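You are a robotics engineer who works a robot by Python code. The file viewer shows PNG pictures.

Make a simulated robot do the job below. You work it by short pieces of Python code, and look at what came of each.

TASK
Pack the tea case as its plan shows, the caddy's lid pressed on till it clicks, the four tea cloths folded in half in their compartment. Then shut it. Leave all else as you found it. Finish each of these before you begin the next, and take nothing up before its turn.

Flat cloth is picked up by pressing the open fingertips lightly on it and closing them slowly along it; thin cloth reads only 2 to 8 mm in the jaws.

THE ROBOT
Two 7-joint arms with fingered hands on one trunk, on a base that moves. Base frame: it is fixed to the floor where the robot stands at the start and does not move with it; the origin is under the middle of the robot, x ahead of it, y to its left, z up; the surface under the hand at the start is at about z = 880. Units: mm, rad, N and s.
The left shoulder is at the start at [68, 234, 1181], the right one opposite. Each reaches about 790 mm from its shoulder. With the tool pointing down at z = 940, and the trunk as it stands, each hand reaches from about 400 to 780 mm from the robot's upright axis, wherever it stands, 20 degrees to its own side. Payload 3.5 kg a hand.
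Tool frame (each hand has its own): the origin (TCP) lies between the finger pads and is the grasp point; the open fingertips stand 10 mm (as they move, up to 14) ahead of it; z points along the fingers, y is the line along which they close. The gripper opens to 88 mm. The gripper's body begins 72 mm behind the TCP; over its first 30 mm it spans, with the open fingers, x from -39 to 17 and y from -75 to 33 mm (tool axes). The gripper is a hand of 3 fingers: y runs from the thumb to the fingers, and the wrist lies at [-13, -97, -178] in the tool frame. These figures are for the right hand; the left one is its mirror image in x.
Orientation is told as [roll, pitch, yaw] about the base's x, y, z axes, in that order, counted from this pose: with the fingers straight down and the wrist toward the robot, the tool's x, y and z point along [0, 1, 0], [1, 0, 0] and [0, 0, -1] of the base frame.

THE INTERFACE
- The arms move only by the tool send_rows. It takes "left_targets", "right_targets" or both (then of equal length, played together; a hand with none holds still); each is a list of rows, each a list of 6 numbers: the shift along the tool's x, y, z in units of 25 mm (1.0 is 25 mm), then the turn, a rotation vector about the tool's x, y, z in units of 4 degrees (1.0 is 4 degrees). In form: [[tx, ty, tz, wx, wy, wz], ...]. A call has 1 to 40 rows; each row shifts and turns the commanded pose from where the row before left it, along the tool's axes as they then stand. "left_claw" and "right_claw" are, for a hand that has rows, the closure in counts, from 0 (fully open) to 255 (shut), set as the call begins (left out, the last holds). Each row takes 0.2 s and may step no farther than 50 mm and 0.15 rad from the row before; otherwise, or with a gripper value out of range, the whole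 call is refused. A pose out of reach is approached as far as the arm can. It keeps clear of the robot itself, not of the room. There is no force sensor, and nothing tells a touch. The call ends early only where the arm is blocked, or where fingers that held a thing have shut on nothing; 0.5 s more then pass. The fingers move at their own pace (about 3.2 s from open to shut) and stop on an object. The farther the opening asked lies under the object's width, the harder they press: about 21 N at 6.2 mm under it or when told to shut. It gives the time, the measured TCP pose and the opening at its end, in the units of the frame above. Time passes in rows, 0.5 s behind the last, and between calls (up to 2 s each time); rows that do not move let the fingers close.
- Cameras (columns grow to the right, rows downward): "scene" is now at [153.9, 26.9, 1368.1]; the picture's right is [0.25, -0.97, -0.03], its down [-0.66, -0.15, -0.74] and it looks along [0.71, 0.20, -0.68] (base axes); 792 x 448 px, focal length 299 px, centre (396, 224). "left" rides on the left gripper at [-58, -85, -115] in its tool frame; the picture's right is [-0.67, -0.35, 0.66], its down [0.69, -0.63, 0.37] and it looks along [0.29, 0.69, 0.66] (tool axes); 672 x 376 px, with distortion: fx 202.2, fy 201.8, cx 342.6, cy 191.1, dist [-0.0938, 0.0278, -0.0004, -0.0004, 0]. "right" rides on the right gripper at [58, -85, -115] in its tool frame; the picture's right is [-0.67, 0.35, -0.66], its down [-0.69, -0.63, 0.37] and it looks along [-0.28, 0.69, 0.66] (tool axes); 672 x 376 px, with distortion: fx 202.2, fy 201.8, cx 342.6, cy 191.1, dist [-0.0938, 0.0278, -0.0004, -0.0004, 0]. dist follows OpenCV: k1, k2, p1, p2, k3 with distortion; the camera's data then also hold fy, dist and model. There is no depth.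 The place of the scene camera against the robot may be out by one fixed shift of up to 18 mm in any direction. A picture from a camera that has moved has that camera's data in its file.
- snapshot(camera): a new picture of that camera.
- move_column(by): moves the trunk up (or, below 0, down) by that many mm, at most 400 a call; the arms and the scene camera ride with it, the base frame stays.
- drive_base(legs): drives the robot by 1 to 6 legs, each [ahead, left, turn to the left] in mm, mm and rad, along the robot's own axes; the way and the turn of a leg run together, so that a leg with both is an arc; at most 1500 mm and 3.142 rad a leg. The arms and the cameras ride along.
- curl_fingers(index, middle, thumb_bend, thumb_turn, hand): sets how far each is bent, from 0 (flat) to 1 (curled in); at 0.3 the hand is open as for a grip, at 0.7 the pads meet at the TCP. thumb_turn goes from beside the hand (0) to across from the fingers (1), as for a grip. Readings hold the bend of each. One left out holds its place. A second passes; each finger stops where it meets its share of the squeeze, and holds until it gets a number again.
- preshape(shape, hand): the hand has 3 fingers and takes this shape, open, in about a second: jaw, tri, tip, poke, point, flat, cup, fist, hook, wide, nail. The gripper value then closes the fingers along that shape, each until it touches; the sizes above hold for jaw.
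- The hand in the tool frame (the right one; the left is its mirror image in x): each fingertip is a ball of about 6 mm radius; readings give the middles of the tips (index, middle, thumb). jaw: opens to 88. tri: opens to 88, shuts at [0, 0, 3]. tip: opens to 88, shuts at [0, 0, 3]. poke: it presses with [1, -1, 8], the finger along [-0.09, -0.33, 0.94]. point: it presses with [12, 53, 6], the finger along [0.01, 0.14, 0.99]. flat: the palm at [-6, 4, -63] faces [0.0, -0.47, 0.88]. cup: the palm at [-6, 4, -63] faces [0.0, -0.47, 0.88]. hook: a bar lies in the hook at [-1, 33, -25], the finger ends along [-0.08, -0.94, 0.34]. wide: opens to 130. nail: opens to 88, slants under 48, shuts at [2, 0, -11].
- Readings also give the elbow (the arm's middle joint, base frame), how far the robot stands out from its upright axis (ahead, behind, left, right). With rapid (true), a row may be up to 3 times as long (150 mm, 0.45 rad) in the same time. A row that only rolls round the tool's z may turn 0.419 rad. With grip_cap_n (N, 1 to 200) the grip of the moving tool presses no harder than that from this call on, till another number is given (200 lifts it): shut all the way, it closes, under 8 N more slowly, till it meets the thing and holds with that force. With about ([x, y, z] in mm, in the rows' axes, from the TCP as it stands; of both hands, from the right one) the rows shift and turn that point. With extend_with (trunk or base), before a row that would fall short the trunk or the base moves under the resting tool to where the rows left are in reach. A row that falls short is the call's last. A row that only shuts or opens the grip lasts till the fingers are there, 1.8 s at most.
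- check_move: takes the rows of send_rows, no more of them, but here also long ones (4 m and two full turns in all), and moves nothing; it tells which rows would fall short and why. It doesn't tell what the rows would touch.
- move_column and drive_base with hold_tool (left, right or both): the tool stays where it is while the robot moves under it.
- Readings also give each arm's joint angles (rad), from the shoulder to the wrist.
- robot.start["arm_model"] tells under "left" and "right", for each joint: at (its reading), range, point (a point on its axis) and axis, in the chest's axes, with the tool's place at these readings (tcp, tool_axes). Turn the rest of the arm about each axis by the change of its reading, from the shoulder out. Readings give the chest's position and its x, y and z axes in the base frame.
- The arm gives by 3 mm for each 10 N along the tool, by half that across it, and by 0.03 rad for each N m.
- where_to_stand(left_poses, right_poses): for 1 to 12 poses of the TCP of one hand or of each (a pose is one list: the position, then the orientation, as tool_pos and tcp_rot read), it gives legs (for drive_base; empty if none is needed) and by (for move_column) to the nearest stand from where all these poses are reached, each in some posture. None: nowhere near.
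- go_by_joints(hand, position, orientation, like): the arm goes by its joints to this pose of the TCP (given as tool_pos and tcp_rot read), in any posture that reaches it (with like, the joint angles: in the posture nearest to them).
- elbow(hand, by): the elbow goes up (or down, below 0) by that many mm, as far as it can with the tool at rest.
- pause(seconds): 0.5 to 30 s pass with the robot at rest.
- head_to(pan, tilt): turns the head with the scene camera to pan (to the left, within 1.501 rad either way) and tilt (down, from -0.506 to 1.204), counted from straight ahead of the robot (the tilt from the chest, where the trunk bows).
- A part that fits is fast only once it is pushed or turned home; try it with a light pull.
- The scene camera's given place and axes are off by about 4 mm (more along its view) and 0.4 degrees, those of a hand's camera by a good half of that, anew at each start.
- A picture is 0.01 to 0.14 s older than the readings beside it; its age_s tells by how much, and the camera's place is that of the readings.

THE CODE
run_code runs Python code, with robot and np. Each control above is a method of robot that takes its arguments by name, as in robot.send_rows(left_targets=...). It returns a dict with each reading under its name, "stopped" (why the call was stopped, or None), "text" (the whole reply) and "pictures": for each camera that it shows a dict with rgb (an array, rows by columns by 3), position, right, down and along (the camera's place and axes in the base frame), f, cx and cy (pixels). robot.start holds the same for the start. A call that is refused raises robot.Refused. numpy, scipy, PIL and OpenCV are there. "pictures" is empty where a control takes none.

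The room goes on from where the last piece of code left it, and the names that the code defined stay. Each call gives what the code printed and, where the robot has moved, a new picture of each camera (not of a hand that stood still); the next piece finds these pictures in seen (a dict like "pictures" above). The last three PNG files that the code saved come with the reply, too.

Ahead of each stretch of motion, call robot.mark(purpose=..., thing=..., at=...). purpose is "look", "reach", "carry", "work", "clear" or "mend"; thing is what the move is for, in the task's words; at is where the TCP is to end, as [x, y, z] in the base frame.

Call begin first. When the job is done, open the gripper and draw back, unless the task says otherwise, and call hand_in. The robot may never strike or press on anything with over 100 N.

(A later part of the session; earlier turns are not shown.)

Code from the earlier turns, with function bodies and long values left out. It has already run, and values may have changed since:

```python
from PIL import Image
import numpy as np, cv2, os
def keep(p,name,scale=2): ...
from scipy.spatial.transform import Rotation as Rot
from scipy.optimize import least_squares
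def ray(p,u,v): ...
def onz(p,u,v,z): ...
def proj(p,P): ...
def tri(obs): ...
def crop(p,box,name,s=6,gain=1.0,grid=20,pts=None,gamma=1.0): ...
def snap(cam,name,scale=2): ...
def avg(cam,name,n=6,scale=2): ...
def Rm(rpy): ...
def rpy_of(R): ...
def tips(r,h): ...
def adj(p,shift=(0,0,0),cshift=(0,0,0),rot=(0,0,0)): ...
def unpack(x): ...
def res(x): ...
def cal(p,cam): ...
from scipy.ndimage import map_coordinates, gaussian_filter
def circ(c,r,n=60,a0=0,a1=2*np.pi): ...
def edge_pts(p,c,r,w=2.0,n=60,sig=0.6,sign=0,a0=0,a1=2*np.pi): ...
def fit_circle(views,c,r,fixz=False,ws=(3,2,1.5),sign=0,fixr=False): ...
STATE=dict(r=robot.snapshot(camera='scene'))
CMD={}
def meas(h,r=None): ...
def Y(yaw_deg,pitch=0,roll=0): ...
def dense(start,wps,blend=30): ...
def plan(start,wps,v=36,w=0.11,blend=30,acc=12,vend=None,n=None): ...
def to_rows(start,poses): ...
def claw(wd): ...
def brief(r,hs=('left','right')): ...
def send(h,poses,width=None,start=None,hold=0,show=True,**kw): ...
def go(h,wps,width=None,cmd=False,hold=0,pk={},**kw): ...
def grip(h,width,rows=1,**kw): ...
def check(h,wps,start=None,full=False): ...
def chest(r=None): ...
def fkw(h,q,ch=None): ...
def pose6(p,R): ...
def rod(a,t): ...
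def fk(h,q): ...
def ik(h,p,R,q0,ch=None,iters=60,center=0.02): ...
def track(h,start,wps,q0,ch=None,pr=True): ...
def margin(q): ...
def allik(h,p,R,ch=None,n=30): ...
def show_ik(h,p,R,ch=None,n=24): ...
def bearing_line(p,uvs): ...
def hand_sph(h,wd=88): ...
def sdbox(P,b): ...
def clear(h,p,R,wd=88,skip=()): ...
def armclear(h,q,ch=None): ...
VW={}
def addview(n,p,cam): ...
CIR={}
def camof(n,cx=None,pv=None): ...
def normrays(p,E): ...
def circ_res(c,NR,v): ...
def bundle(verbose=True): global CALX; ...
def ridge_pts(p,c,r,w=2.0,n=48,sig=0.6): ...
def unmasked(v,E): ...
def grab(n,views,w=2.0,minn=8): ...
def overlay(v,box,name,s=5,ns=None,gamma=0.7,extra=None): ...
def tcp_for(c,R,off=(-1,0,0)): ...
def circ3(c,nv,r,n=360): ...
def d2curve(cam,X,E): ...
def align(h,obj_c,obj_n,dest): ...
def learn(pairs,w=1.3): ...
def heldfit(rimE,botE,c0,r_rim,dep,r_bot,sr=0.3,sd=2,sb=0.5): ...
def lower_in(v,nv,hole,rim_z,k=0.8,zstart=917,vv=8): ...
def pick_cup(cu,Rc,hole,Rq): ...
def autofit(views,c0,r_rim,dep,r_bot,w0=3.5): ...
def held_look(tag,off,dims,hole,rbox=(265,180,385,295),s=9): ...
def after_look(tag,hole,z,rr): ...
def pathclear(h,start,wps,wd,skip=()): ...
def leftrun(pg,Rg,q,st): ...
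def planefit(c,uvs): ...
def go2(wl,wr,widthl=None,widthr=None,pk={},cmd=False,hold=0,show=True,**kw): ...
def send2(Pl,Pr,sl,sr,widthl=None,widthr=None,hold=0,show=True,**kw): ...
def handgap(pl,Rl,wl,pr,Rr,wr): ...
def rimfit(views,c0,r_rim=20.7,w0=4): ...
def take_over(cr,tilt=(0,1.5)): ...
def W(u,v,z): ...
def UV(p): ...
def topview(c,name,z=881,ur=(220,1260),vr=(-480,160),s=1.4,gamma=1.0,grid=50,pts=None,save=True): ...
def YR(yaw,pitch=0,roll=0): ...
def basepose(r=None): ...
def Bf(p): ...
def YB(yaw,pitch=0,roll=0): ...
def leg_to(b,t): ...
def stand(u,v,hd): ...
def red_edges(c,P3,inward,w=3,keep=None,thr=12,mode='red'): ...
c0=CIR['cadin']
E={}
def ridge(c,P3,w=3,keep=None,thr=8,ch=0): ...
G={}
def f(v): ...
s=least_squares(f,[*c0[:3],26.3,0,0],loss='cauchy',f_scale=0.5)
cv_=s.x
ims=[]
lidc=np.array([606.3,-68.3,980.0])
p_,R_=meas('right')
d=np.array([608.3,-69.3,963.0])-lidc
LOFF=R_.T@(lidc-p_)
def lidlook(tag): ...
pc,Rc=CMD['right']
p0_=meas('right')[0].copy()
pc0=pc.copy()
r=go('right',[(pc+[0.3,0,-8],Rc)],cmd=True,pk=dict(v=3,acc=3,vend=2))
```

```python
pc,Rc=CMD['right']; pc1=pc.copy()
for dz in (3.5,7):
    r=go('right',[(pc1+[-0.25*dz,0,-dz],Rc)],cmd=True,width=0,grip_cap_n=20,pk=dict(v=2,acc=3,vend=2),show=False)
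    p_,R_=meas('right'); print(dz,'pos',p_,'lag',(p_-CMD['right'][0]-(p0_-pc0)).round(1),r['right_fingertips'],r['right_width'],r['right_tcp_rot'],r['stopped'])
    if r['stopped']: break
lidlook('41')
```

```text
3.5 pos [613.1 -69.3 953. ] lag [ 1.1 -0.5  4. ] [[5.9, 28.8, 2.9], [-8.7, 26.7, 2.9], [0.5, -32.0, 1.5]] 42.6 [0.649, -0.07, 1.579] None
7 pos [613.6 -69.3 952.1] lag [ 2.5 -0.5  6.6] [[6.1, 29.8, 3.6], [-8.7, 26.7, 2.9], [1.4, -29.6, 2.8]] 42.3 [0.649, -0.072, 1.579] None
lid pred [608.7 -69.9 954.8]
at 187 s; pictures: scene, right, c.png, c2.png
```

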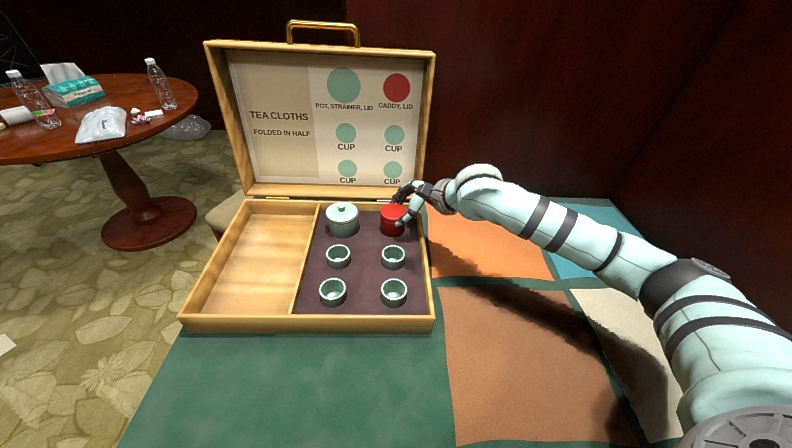

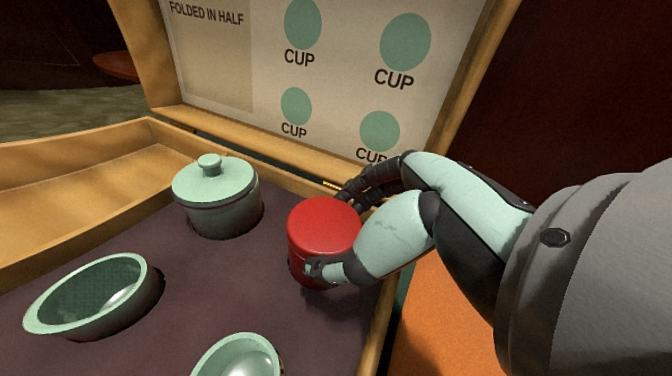

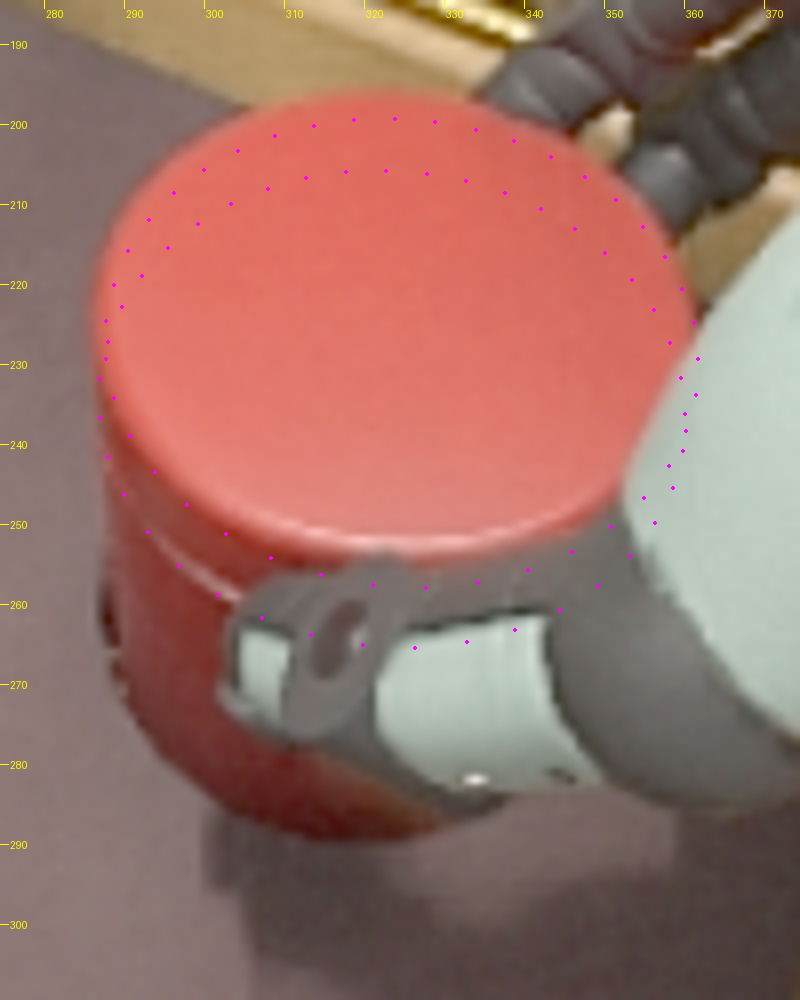

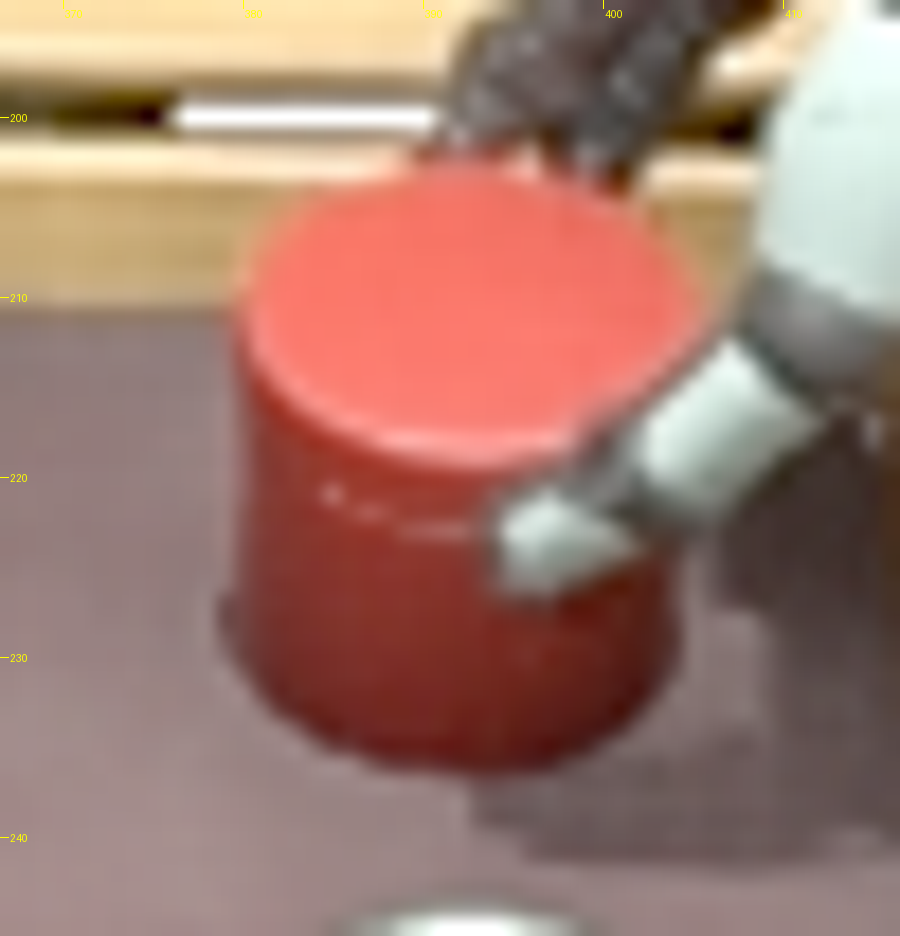

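```python
pc,Rc=CMD['right']
pu=np.array([613.0,-69.9,953.0])
r=go('right',[(pu,Rc)],cmd=True,pk=dict(v=8,acc=8),show=False)
r=go('right',[(pu+[-1.5,0,3.5],Rc)],cmd=True,width=54,hold=1,pk=dict(v=1.5,acc=3),show=False); print(meas('right')[0],r['right_width'])
r=grip('right',0,grip_cap_n=6)
a=avg('right','r42a',4,0); addview('R42a',a,'right'); b=avg('scene','h42a',4,0); addview('H42a',b,'scene')
r=go('right',[(CMD['right'][0]+[0,0,8],Rc)],cmd=True,pk=dict(v=4,acc=3)); print(r['right_fingertips'])
lidlook('42')
ims=[]
for k in('H42a','H42'):
    crop(camof(k),(368,190,418,242),'t',s=14,gamma=0.6,grid=10); ims.append(np.array(Image.open('t.png')))
Image.fromarray(np.hstack(ims)).save('c2.png')
```

```text
[611.6 -68.8 956.8] 54.9
grip 46.5 None [[5.0, 30.2, 2.8], [-9.2, 27.9, 3.6], [-0.3, -30.7, 3.0]] [611.5, -68.9, 956.8]
t 191.7 stopped None
 right pos [611.2, -68.5, 964.5] rot [37.0, -3.9, 90.5] w 46.3 elbow [951.0, -357.0, 1062.0] q [0.62, 1.13, -0.45, 1.83, 1.14, -0.98, 1.55]
 chest [560.3, -703.8, 1167.9] base [562.1, -712.4, 1.937]
[[5.0, 30.2, 2.8], [-9.2, 27.9, 3.6], [-0.3, -30.7, 3.0]]
lid pred [606.3 -69.1 967.2]
at 192 s; pictures: scene, right, c.png, t.png, c2.png
```

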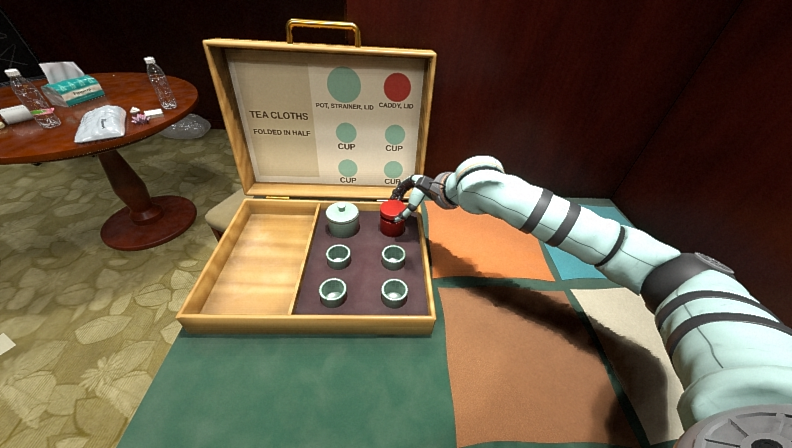

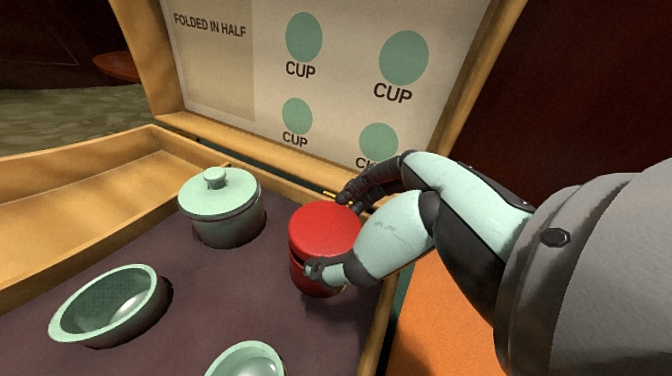

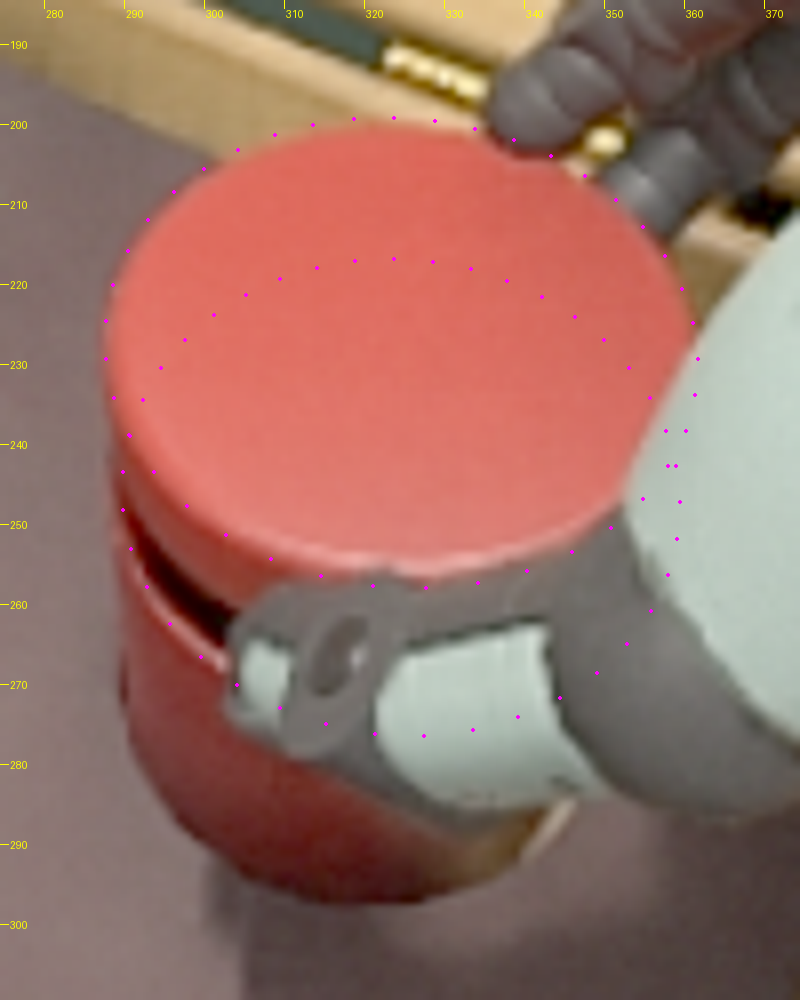

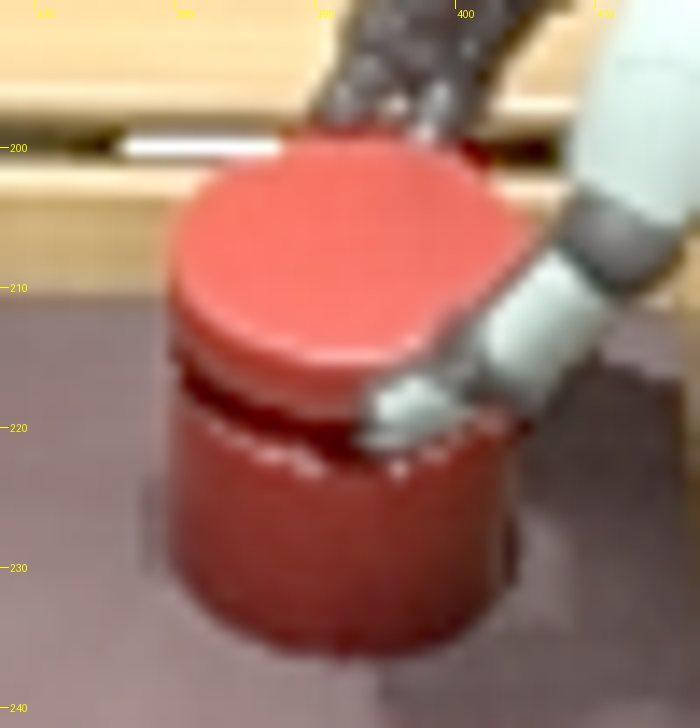

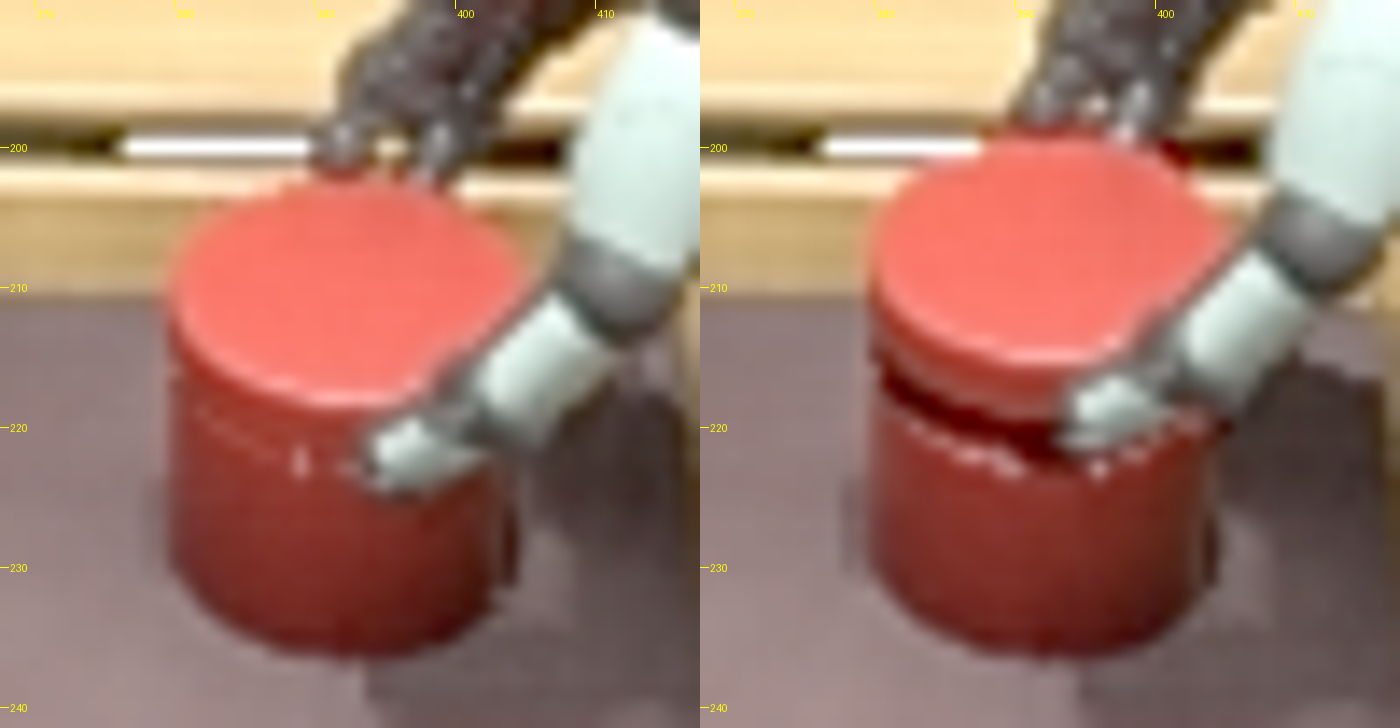

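```python
def lidfit(tag,c_):
    cR=camof('R'+tag); cH=camof('H'+tag); uh=proj(cH,c_)[0]
    ER=red_edges(cR,circ(c_,26.4,60),1,keep=lambda a:(a[1]<228 and (a[0]<332 or 347<a[0]<361)))
    EH=red_edges(cH,circ(c_,26.4,40),1,w=2,keep=lambda a:(a[1]<uh[1]))
    ER2=ridge(cR,circ(c_,25.7,90),3,keep=lambda a:a[1]>247 and 298<a[0]<338,thr=4,ch=1)
    BR=red_edges(cR,circ(c_-[0,0,10.6],26.4,90),1,w=3,keep=lambda a:(a[1]>249 and a[0]<302),mode='r',thr=5)
    def f(v):
        nv=np.array([v[3],v[4],1]); nv/=np.linalg.norm(nv); T=circ3(v[:3],nv,26.37); T2=circ3(v[:3]+nv*0.3,nv,25.2); Bc=circ3(v[:3]-nv*10.6,nv,26.37)
        return np.r_[d2curve(cR,T,ER),d2curve(cH,T,EH-[0.57,-0.43]),d2curve(cR,T2,ER2)*.5,d2curve(cR,Bc,BR)*.5 if len(BR) else []]
    s=least_squares(f,[*c_,0,0],x_scale=[1,1,1,.02,.02],loss='soft_l1',f_scale=0.3); v=s.x
    print(tag,'lid',v[:3].round(2),np.degrees(v[3:5]).round(1),np.std(s.fun).round(2),len(ER),len(EH),len(ER2),len(BR)); return v
v38=lidfit('38',np.array([606.3,-68.6,980.4])); v40=lidfit('40',np.array([608.3,-69.7,957.3])); v41=lidfit('41',np.array([608,-69.7,957.3])); v42=lidfit('42',np.array([606.3,-69.1,965.2]))
for tag in('38','39','40','41','42'):
    G=ridge(camof('R'+tag),circ(CIR['cadin'][:3],26.7,120),3,keep=lambda a:a[1]>250 and a[0]<301,thr=3)
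    P=np.array([onz(camof('R'+tag),*g,945.6) for g in G]); 
    if len(P): d=P[:,:2]-CIR['cadin'][:2]; print(tag,np.linalg.norm(d,axis=1).round(1),np.degrees(np.arctan2(d[:,1],d[:,0])).round(0))
for tag in('35','38','39','40','41','42a','42'):
    c=camof('H'+tag); rgb=c['rgb'].astype(float); g=rgb[...,0]-0.5*(rgb[...,1]+rgb[...,2]); q=proj(c,np.array([608.3,-69.3,925]))[0]; y=int(round(q[1])); row=g[y-1:y+2].mean(0)
    xs=np.arange(370,416); w=np.clip((row[xs]-row[372:376].mean())/ (np.median(row[385:400])-row[372:376].mean()),0,1)>0.5
    dd=np.gradient(gaussian_filter(row,0.5)); xi=np.arange(374,412,0.05); di=np.interp(xi,np.arange(len(dd)),dd)
    def pk(a,b,sg): 
        x=np.arange(a,b); w=np.clip(sg*dd[x],0,None)**2; return (x*w).sum()/w.sum()
    print(tag,round(pk(377,384,1)-q[0],2),round(pk(401,409,-1)-q[0],2))
```

```text
38 lid [606.42 -68.46 980.71] [0.3 0.7] 0.21 26 20 14 6
40 lid [608.35 -69.73 957.87] [-0.8  0.1] 0.28 26 20 15 6
41 lid [607.41 -69.53 957.5 ] [-0.5 -0.6] 0.24 28 20 14 5
Traceback (most recent call last):
  File "code96", line 12, in <module>
    v38=lidfit('38',np.array([606.3,-68.6,980.4])); v40=lidfit('40',np.array([608.3,-69.7,957.3])); v41=lidfit('41',np.array([608,-69.7,957.3])); v42=lidfit('42',np.array([606.3,-69.1,965.2]))
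                                                                                                                                                      ~~~~~~^^^^^^^^^^^^^^^^^^^^^^^^^^^^^^^^^^^^
  File "code96", line 10, in lidfit
    s=least_squares(f,[*c_,0,0],x_scale=[1,1,1,.02,.02],loss='soft_l1',f_scale=0.3); v=s.x
  File "code96", line 9, in f
    return np.r_[d2curve(cR,T,ER),d2curve(cH,T,EH-[0.57,-0.43]),d2curve(cR,T2,ER2)*.5,d2curve(cR,Bc,BR)*.5 if len(BR) else []]
                                                                ~~~~~~~^^^^^^^^^^^
  File "code31", line 6, in d2curve
    q=proj(cam,X); E=np.array(E,float); i=np.argmin(((E[:,None]-q[None])**2).sum(2),1)
                                                      ~~~~~~~~~^~~~~~~~
ValueError: operands could not be broadcast together with shapes (0,1) (1,360,2)
at 192 s; pictures: none, as the robot has not moved
```

```python
def lidfit(tag,c_):
    cR=camof('R'+tag); cH=camof('H'+tag); uh=proj(cH,c_)[0]
    ER=red_edges(cR,circ(c_,26.4,60),1,keep=lambda a:(a[1]<228 and (a[0]<332 or 347<a[0]<361)))
    EH=red_edges(cH,circ(c_,26.4,40),1,w=2,keep=lambda a:(a[1]<uh[1]))
    ER2=ridge(cR,circ(c_,25.7,90),3,keep=lambda a:a[1]>247 and 298<a[0]<338,thr=1.5,ch=1)
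    BR=red_edges(cR,circ(c_-[0,0,10.6],26.4,90),1,w=3,keep=lambda a:(a[1]>249 and a[0]<302),mode='r',thr=5)
    def f(v):
        nv=np.array([v[3],v[4],1]); nv/=np.linalg.norm(nv); T=circ3(v[:3],nv,26.37); T2=circ3(v[:3]+nv*0.3,nv,25.2); Bc=circ3(v[:3]-nv*10.6,nv,26.37)
        return np.r_[d2curve(cR,T,ER),d2curve(cH,T,EH-[0.57,-0.43]),d2curve(cR,T2,ER2)*.5 if len(ER2) else [],d2curve(cR,Bc,BR)*.5 if len(BR) else []]
    s=least_squares(f,[*c_,0,0],x_scale=[1,1,1,.02,.02],loss='soft_l1',f_scale=0.3); v=s.x
    print(tag,'lid',v[:3].round(2),np.degrees(v[3:5]).round(1),np.std(s.fun).round(2),len(ER),len(EH),len(ER2),len(BR)); return v
v42=lidfit('42',np.array([606.3,-69.1,965.2])); v42a=lidfit('42a',np.array([606.8,-69.1,957.5]))
for tag in('38','39','40','41','42'):
    G=ridge(camof('R'+tag),circ(CIR['cadin'][:3],26.7,120),3,keep=lambda a:a[1]>250 and a[0]<301,thr=3)
    P=np.array([onz(camof('R'+tag),*g,945.6) for g in G]); 
    if len(P): d=P[:,:2]-CIR['cadin'][:2]; print(tag,np.linalg.norm(d,axis=1).round(1),np.degrees(np.arctan2(d[:,1],d[:,0])).round(0))
for tag in('35','38','39','40','41','42a','42'):
    c=camof('H'+tag); rgb=c['rgb'].astype(float); g=rgb[...,0]-0.5*(rgb[...,1]+rgb[...,2]); q=proj(c,np.array([608.3,-69.3,925]))[0]; y=int(round(q[1])); row=g[y-1:y+2].mean(0)
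    dd=np.gradient(gaussian_filter(row,0.5))
    def pk(a,b,sg): 
        x=np.arange(a,b); w=np.clip(sg*dd[x],0,None)**2; return (x*w).sum()/w.sum()
    print(tag,round(pk(377,384,1)-q[0],2),round(pk(401,409,-1)-q[0],2))
ims=[]
for k in('R40','R41','R42a','R42'):
    crop(camof(k),(280,225,320,285),'t',s=10,gamma=0.55,grid=10); ims.append(np.array(Image.open('t.png')))
Image.fromarray(np.hstack(ims)).save('t.png')
```

```text
42 lid [605.79 -68.24 965.79] [-2.   0.1] 0.25 27 20 0 6
42a lid [606.08 -68.69 958.28] [-1.1  0.6] 0.35 26 20 10 6
38 [27.9 26.6 26.7 26.6 26.8 26.8 26.8 26.8 26.7 26.7] [-141. -132. -129. -126. -123. -120. -117. -114. -111. -108.]
39 [28.3 27.  26.6 26.8 26.7 26.6 26.6 26.5] [-132. -123. -120. -117. -114. -111. -108. -105.]
40 [26.6 26.7 26.7 26.6 26.6 26.7 26.6] [-120. -117. -114. -111. -108. -105. -102.]
41 [26.9 26.9 26.8 26.7 26.7] [-114. -111. -108. -105. -102.]
42 [28.2 27.9 27.7 27.6 27.5 27.4 27.3 27.1 26.9 26.8 26.6] [-138. -135. -132. -129. -126. -123. -120. -117. -114. -111. -108.]
35 -11.0 11.94
38 -11.61 12.55
39 -11.42 12.88
40 -11.43 11.89
41 -11.62 11.56
42a -12.23 11.65
42 -12.29 11.17
at 192 s; pictures: t.png
```

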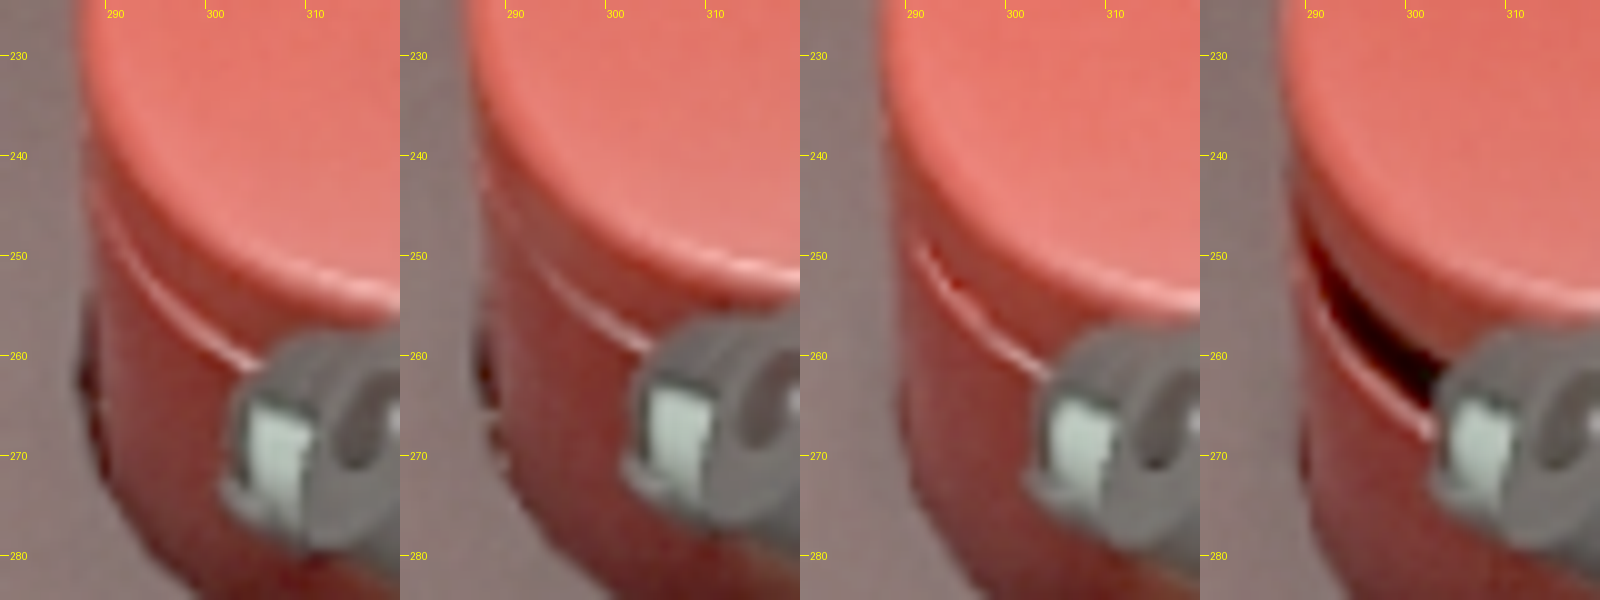

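```python
pc,Rc=CMD['right']; p_,R_=meas('right')
lidc=np.array([605.9,-68.4,965.5]); LOFF=R_.T@(lidc-p_)
Q=Rot.from_rotvec([0,np.radians(1.2),0]).as_matrix()
print('normal after',Q@np.array([-0.03,0,1]))
Rn=Q@Rc; dest=np.array([606.4,-68.7,956.3]); pe=dest-Q@R_@LOFF+(pc-p_)
robot.mark(purpose='mend',thing="caddy's lid",at=[float(x) for x in pe])
r=go('right',[(pe+[0,0,20],Rn)],cmd=True,pk=dict(v=6,acc=5),show=False)
r=go('right',[(pe,Rn)],cmd=True,pk=dict(v=6,acc=5,vend=1.5)); print('lag',(meas('right')[0]-pe-(p_-pc)).round(1),r['right_fingertips'])
lidlook('43'); v43=lidfit('43',np.array([606.4,-68.7,957.5]))
Ru=YR(94,0,0)
print(check('right',[(pe+[0,0,28],Ru),(np.array([606.4,-68.7,950]),Ru)])['text'])
print(clear('right',np.array([606.4,-68.7,955]),Ru,66))
```

```text
normal after [-0.009  0.     1.   ]
t 194.4 stopped None
 right pos [612.0, -69.6, 956.2] rot [38.2, -3.9, 90.4] w 46.3 elbow [952.0, -362.0, 1056.0] q [0.59, 1.12, -0.44, 1.82, 1.12, -0.94, 1.53]
 chest [560.3, -704.1, 1167.9] base [562.1, -712.4, 1.937]
lag [ 0.3 -0.8  1. ] [[5.0, 30.2, 2.8], [-9.2, 27.9, 3.6], [-0.3, -30.7, 3.0]]
lid pred [606.7 -69.5 957.3]
43 lid [606.6  -68.92 957.61] [-0.4  0.3] 0.27 28 20 15 5
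every row is in reach
right fingertips at the last pose, as now bent (base frame): [[601.0, -39.0, 947.0], [615.0, -40.0, 947.0], [607.0, -99.0, 948.0]]
every row is in reach
right fingertips at the last pose, as now bent (base frame): [[601.0, -39.0, 947.0], [615.0, -40.0, 947.0], [607.0, -99.0, 948.0]]
{'table': 66.2, 'lid': 22.7, 'handle': 204.3, 'case': 16.4, 'wall': 122.5, 'back': 549.9, 'pot': 54.8}
at 194 s; pictures: scene, right, c.png, c2.png
```

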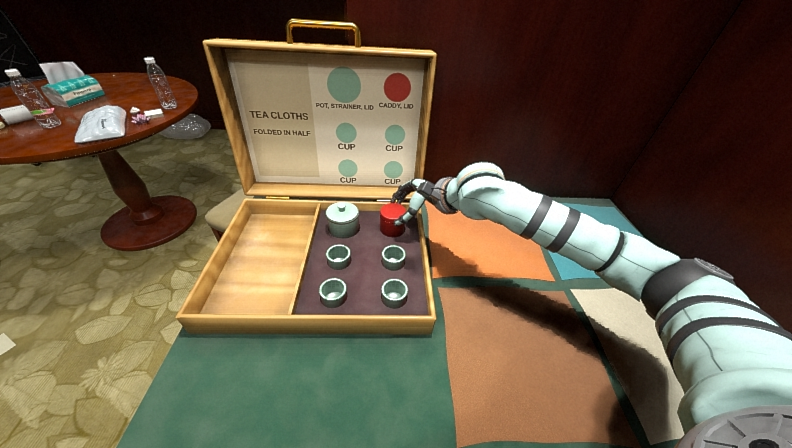

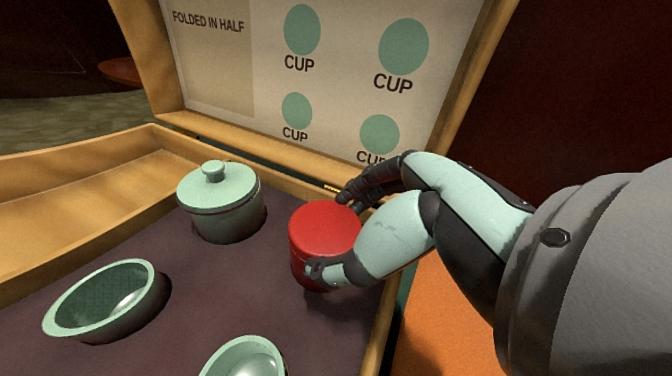

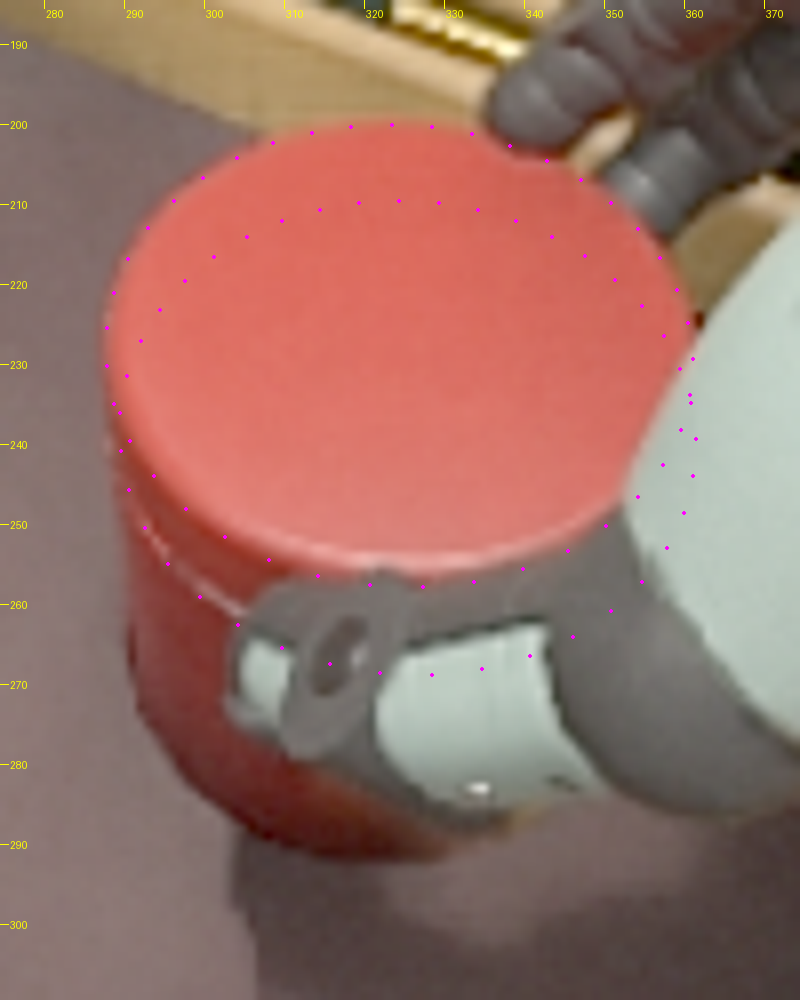

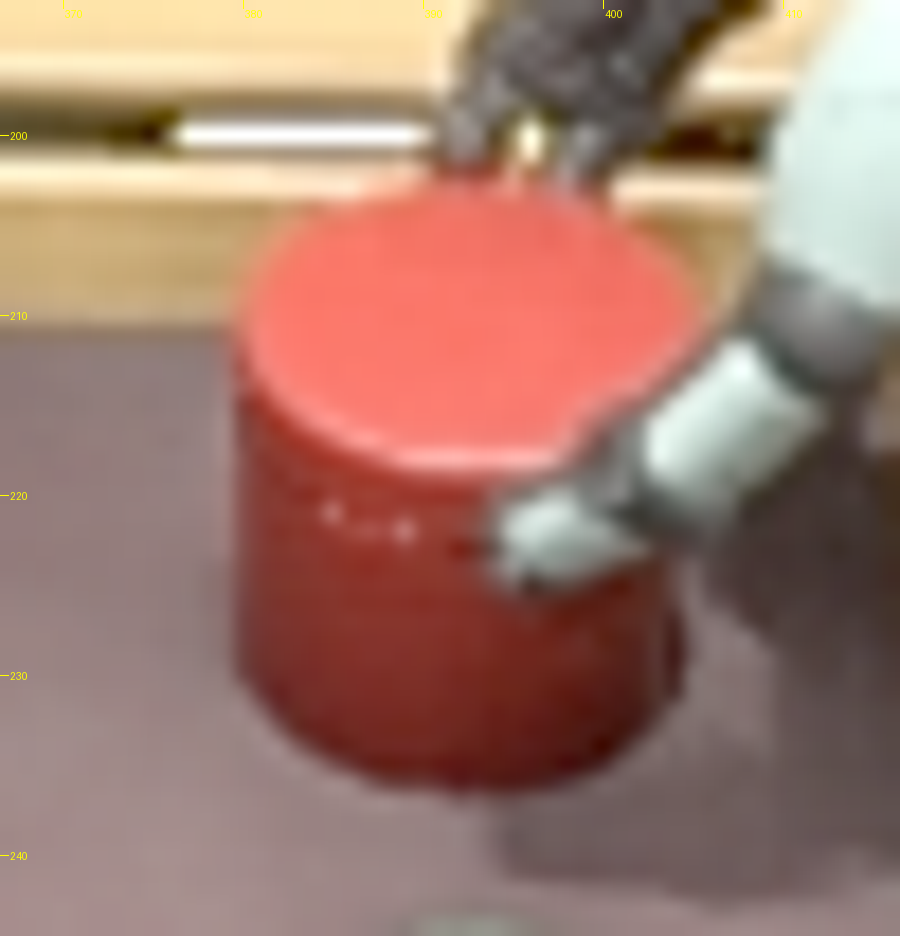

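```python
pc,Rc=CMD['right']; lc=np.array([606.5,-68.8])
ptop=tcp_for(np.r_[lc,957.5+14],Ru,(-1,0,9))
robot.mark(purpose='reach',thing="caddy's lid",at=[float(x) for x in ptop])
r=go('right',[(pc+[0,0,1],Rc)],cmd=True,width=58,hold=1,show=False); print(r['right_width'])
r=go('right',[(pc+[0,0,14],Rc,5),(pc+[-3,0,26],YR(94,-2,25))],cmd=True,pk=dict(v=14,acc=10,vend=14),show=False)
r=go('right',[(ptop,Ru)],cmd=True,width=22,hold=2,pk=dict(v=14,w=0.08,acc=10)); print(r['right_fingertips'])
a=avg('right','r44',4,0); addview('R44',a,'right'); b=avg('scene','h44',4,0); addview('H44',b,'scene')
ex=np.vstack([circ(np.r_[lc,957.5],26.4,40),circ(np.r_[lc,945.6],27.3,40)])
crop(camof('R44'),(250,180,390,330),'c',s=7,gamma=0.55,grid=10,pts=proj(camof('R44'),ex))
crop(camof('H44'),(368,185,418,242),'c2',s=16,gamma=0.6,grid=10)
```

```text
54.0
t 198.4 stopped None
 right pos [605.7, -68.0, 981.5] rot [0.2, -0.2, 90.5] w 19.5 elbow [876.0, -293.0, 1115.0] q [1.09, 1.03, -0.78, 1.74, 1.35, -1.82, 1.74]
 chest [559.9, -703.7, 1167.9] base [562.1, -712.4, 1.937]
[[5.8, 17.5, 3.7], [-8.5, 17.0, 4.5], [0.7, -17.9, 2.7]]
at 198 s; pictures: scene, right, c.png, c2.png
```

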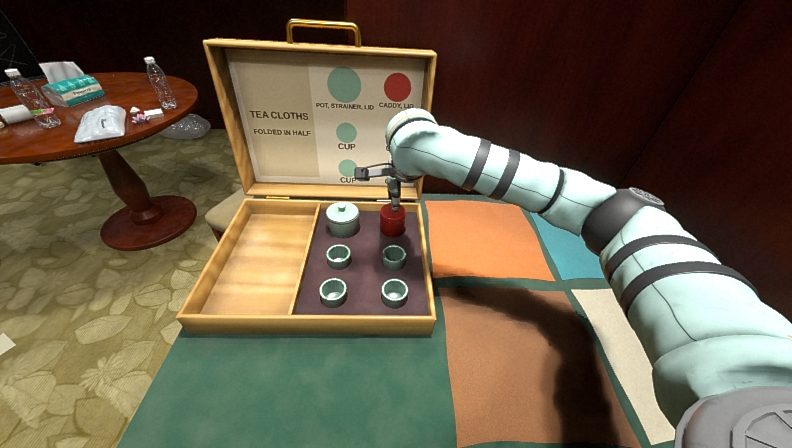

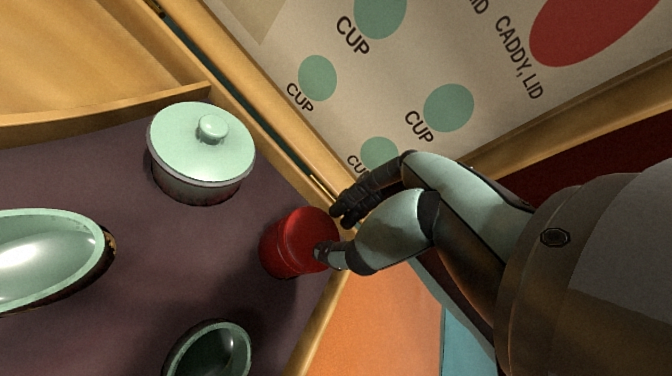

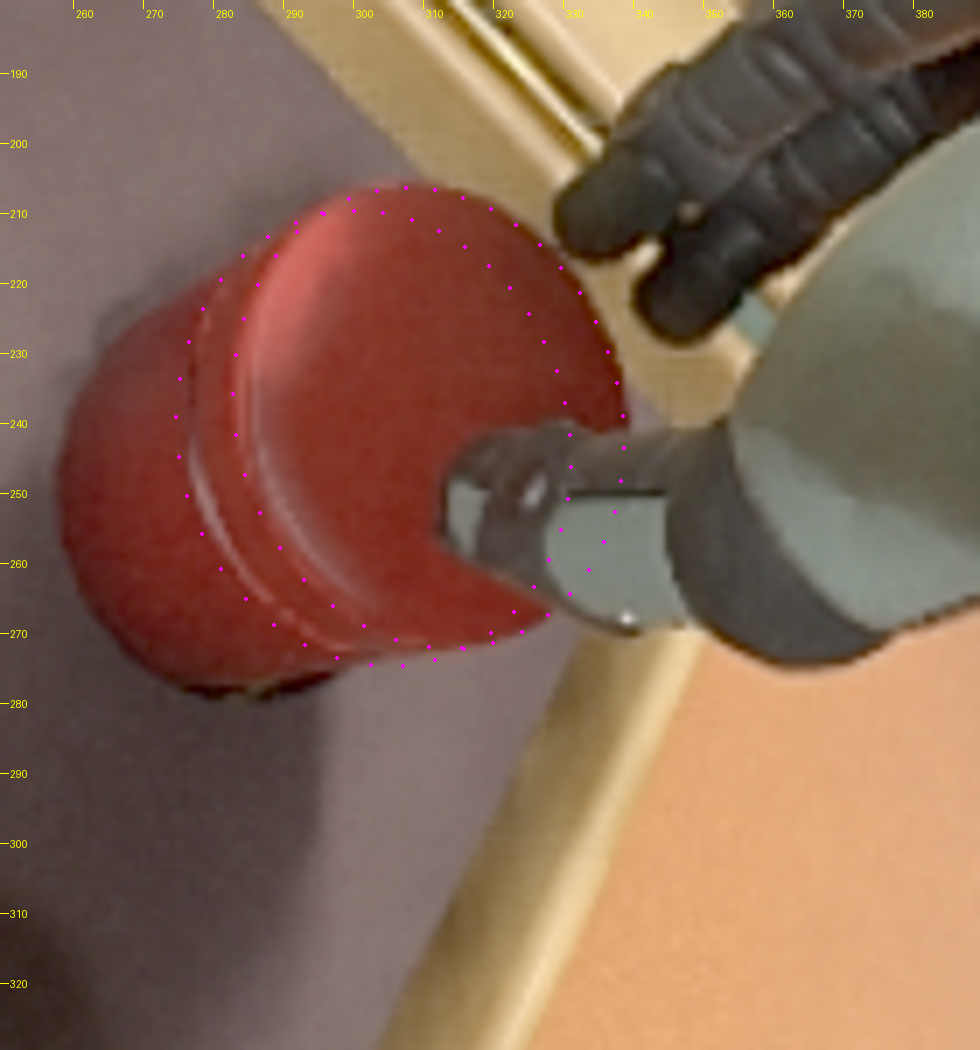

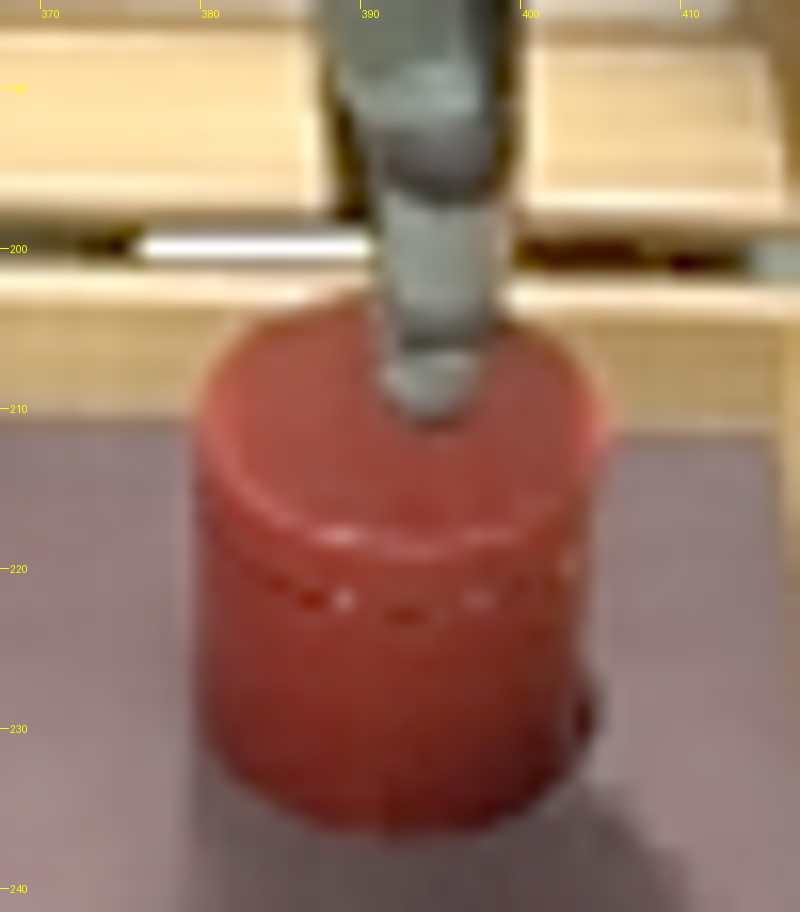

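```python
p_,R_=meas('right'); T=np.array(STATE['r']['right_fingertips'])@R_.T+p_; print(T.round(1))
ex=np.vstack([circ(np.r_[lc,957.5],26.4,40),T])
crop(camof('H44'),(368,175,418,232),'c2',s=16,gamma=0.6,grid=10,pts=proj(camof('H44'),ex))
crop(camof('R44'),(270,180,390,290),'c',s=8,gamma=0.55,grid=10,pts=proj(camof('R44'),ex))
```

```text
[[599.7 -50.5 977.9]
 [614.  -50.9 977. ]
 [605.1 -85.9 978.7]]
at 198 s; pictures: c2.png, c.png
```

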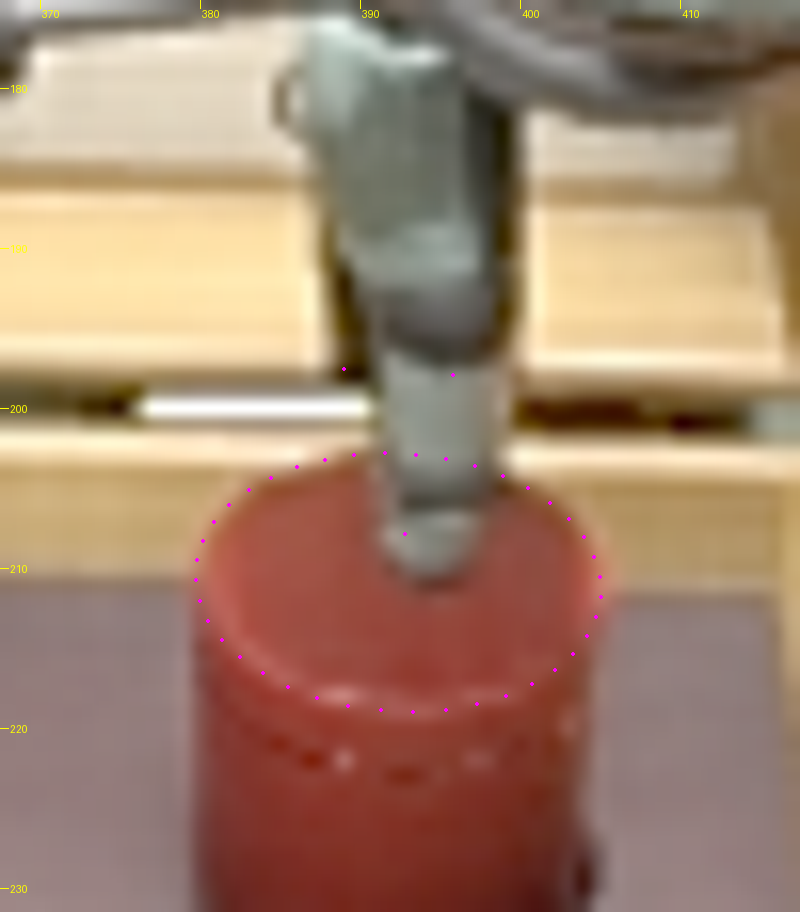

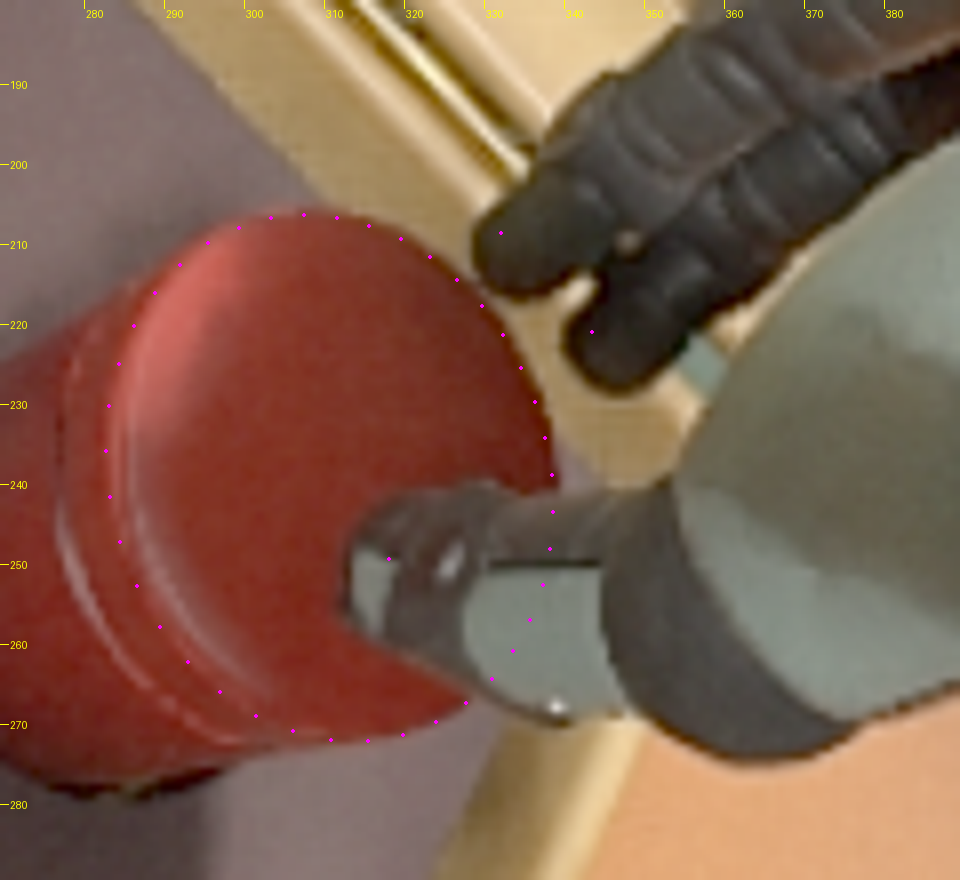

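```python
pc,Rc=CMD['right']; p_,R_=meas('right'); e0=p_-pc; print(e0)
pp=pc+[-2,-0.5,0]
robot.mark(purpose='work',thing="caddy's lid",at=[float(pp[0]),float(pp[1]),955.])
for z in (958,951):
    pp[2]=z
    r=go('right',[(pp.copy(),Rc)],cmd=True,pk=dict(v=6 if z>955 else 2.5,acc=4,vend=1.2),show=False)
    p_,R_=meas('right'); print(z,'pos',p_,'lag',(p_-pp-e0).round(1),r['right_fingertips'],r['right_width'],r['right_tcp_rot'],r['stopped'])
    a=avg('right','r45',3,0); addview('R45_%d'%z,a,'right'); b=avg('scene','h45',3,0); addview('H45_%d'%z,b,'scene')
    if r['stopped']: print(r['text']); break
ims=[];ims2=[]
for k in [k for k in VW if k.startswith('R45') or k=='R44']:
    crop(camof(k),(250,190,350,290),'t',s=6,gamma=0.55,grid=10,pts=proj(camof(k),ex[:40])); ims.append(np.array(Image.open('t.png')))
    crop(camof('H'+k[1:]),(372,195,412,240),'t',s=15,gamma=0.6,grid=10); ims2.append(np.array(Image.open('t.png')))
Image.fromarray(np.vstack([np.hstack(ims),np.hstack(ims2)])).save('t.png')
```

```text
[0.2   0.813 1.   ]
958 pos [603.1 -68.9 967.3] lag [-0.6 -0.4  8.3] [[4.7, 17.3, 2.4], [-8.6, 16.9, 2.6], [-1.2, -18.7, 2.2]] 23.7 [0.009, -0.01, 1.578] None
951 pos [601.8 -69.8 966.8] lag [-1.9 -1.3 14.8] [[4.7, 17.3, 2.4], [-8.8, 15.5, 2.8], [-1.0, -17.5, 1.8]] 23.9 [0.009, -0.009, 1.579] None
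at 201 s; pictures: scene, right, left, t.png
```

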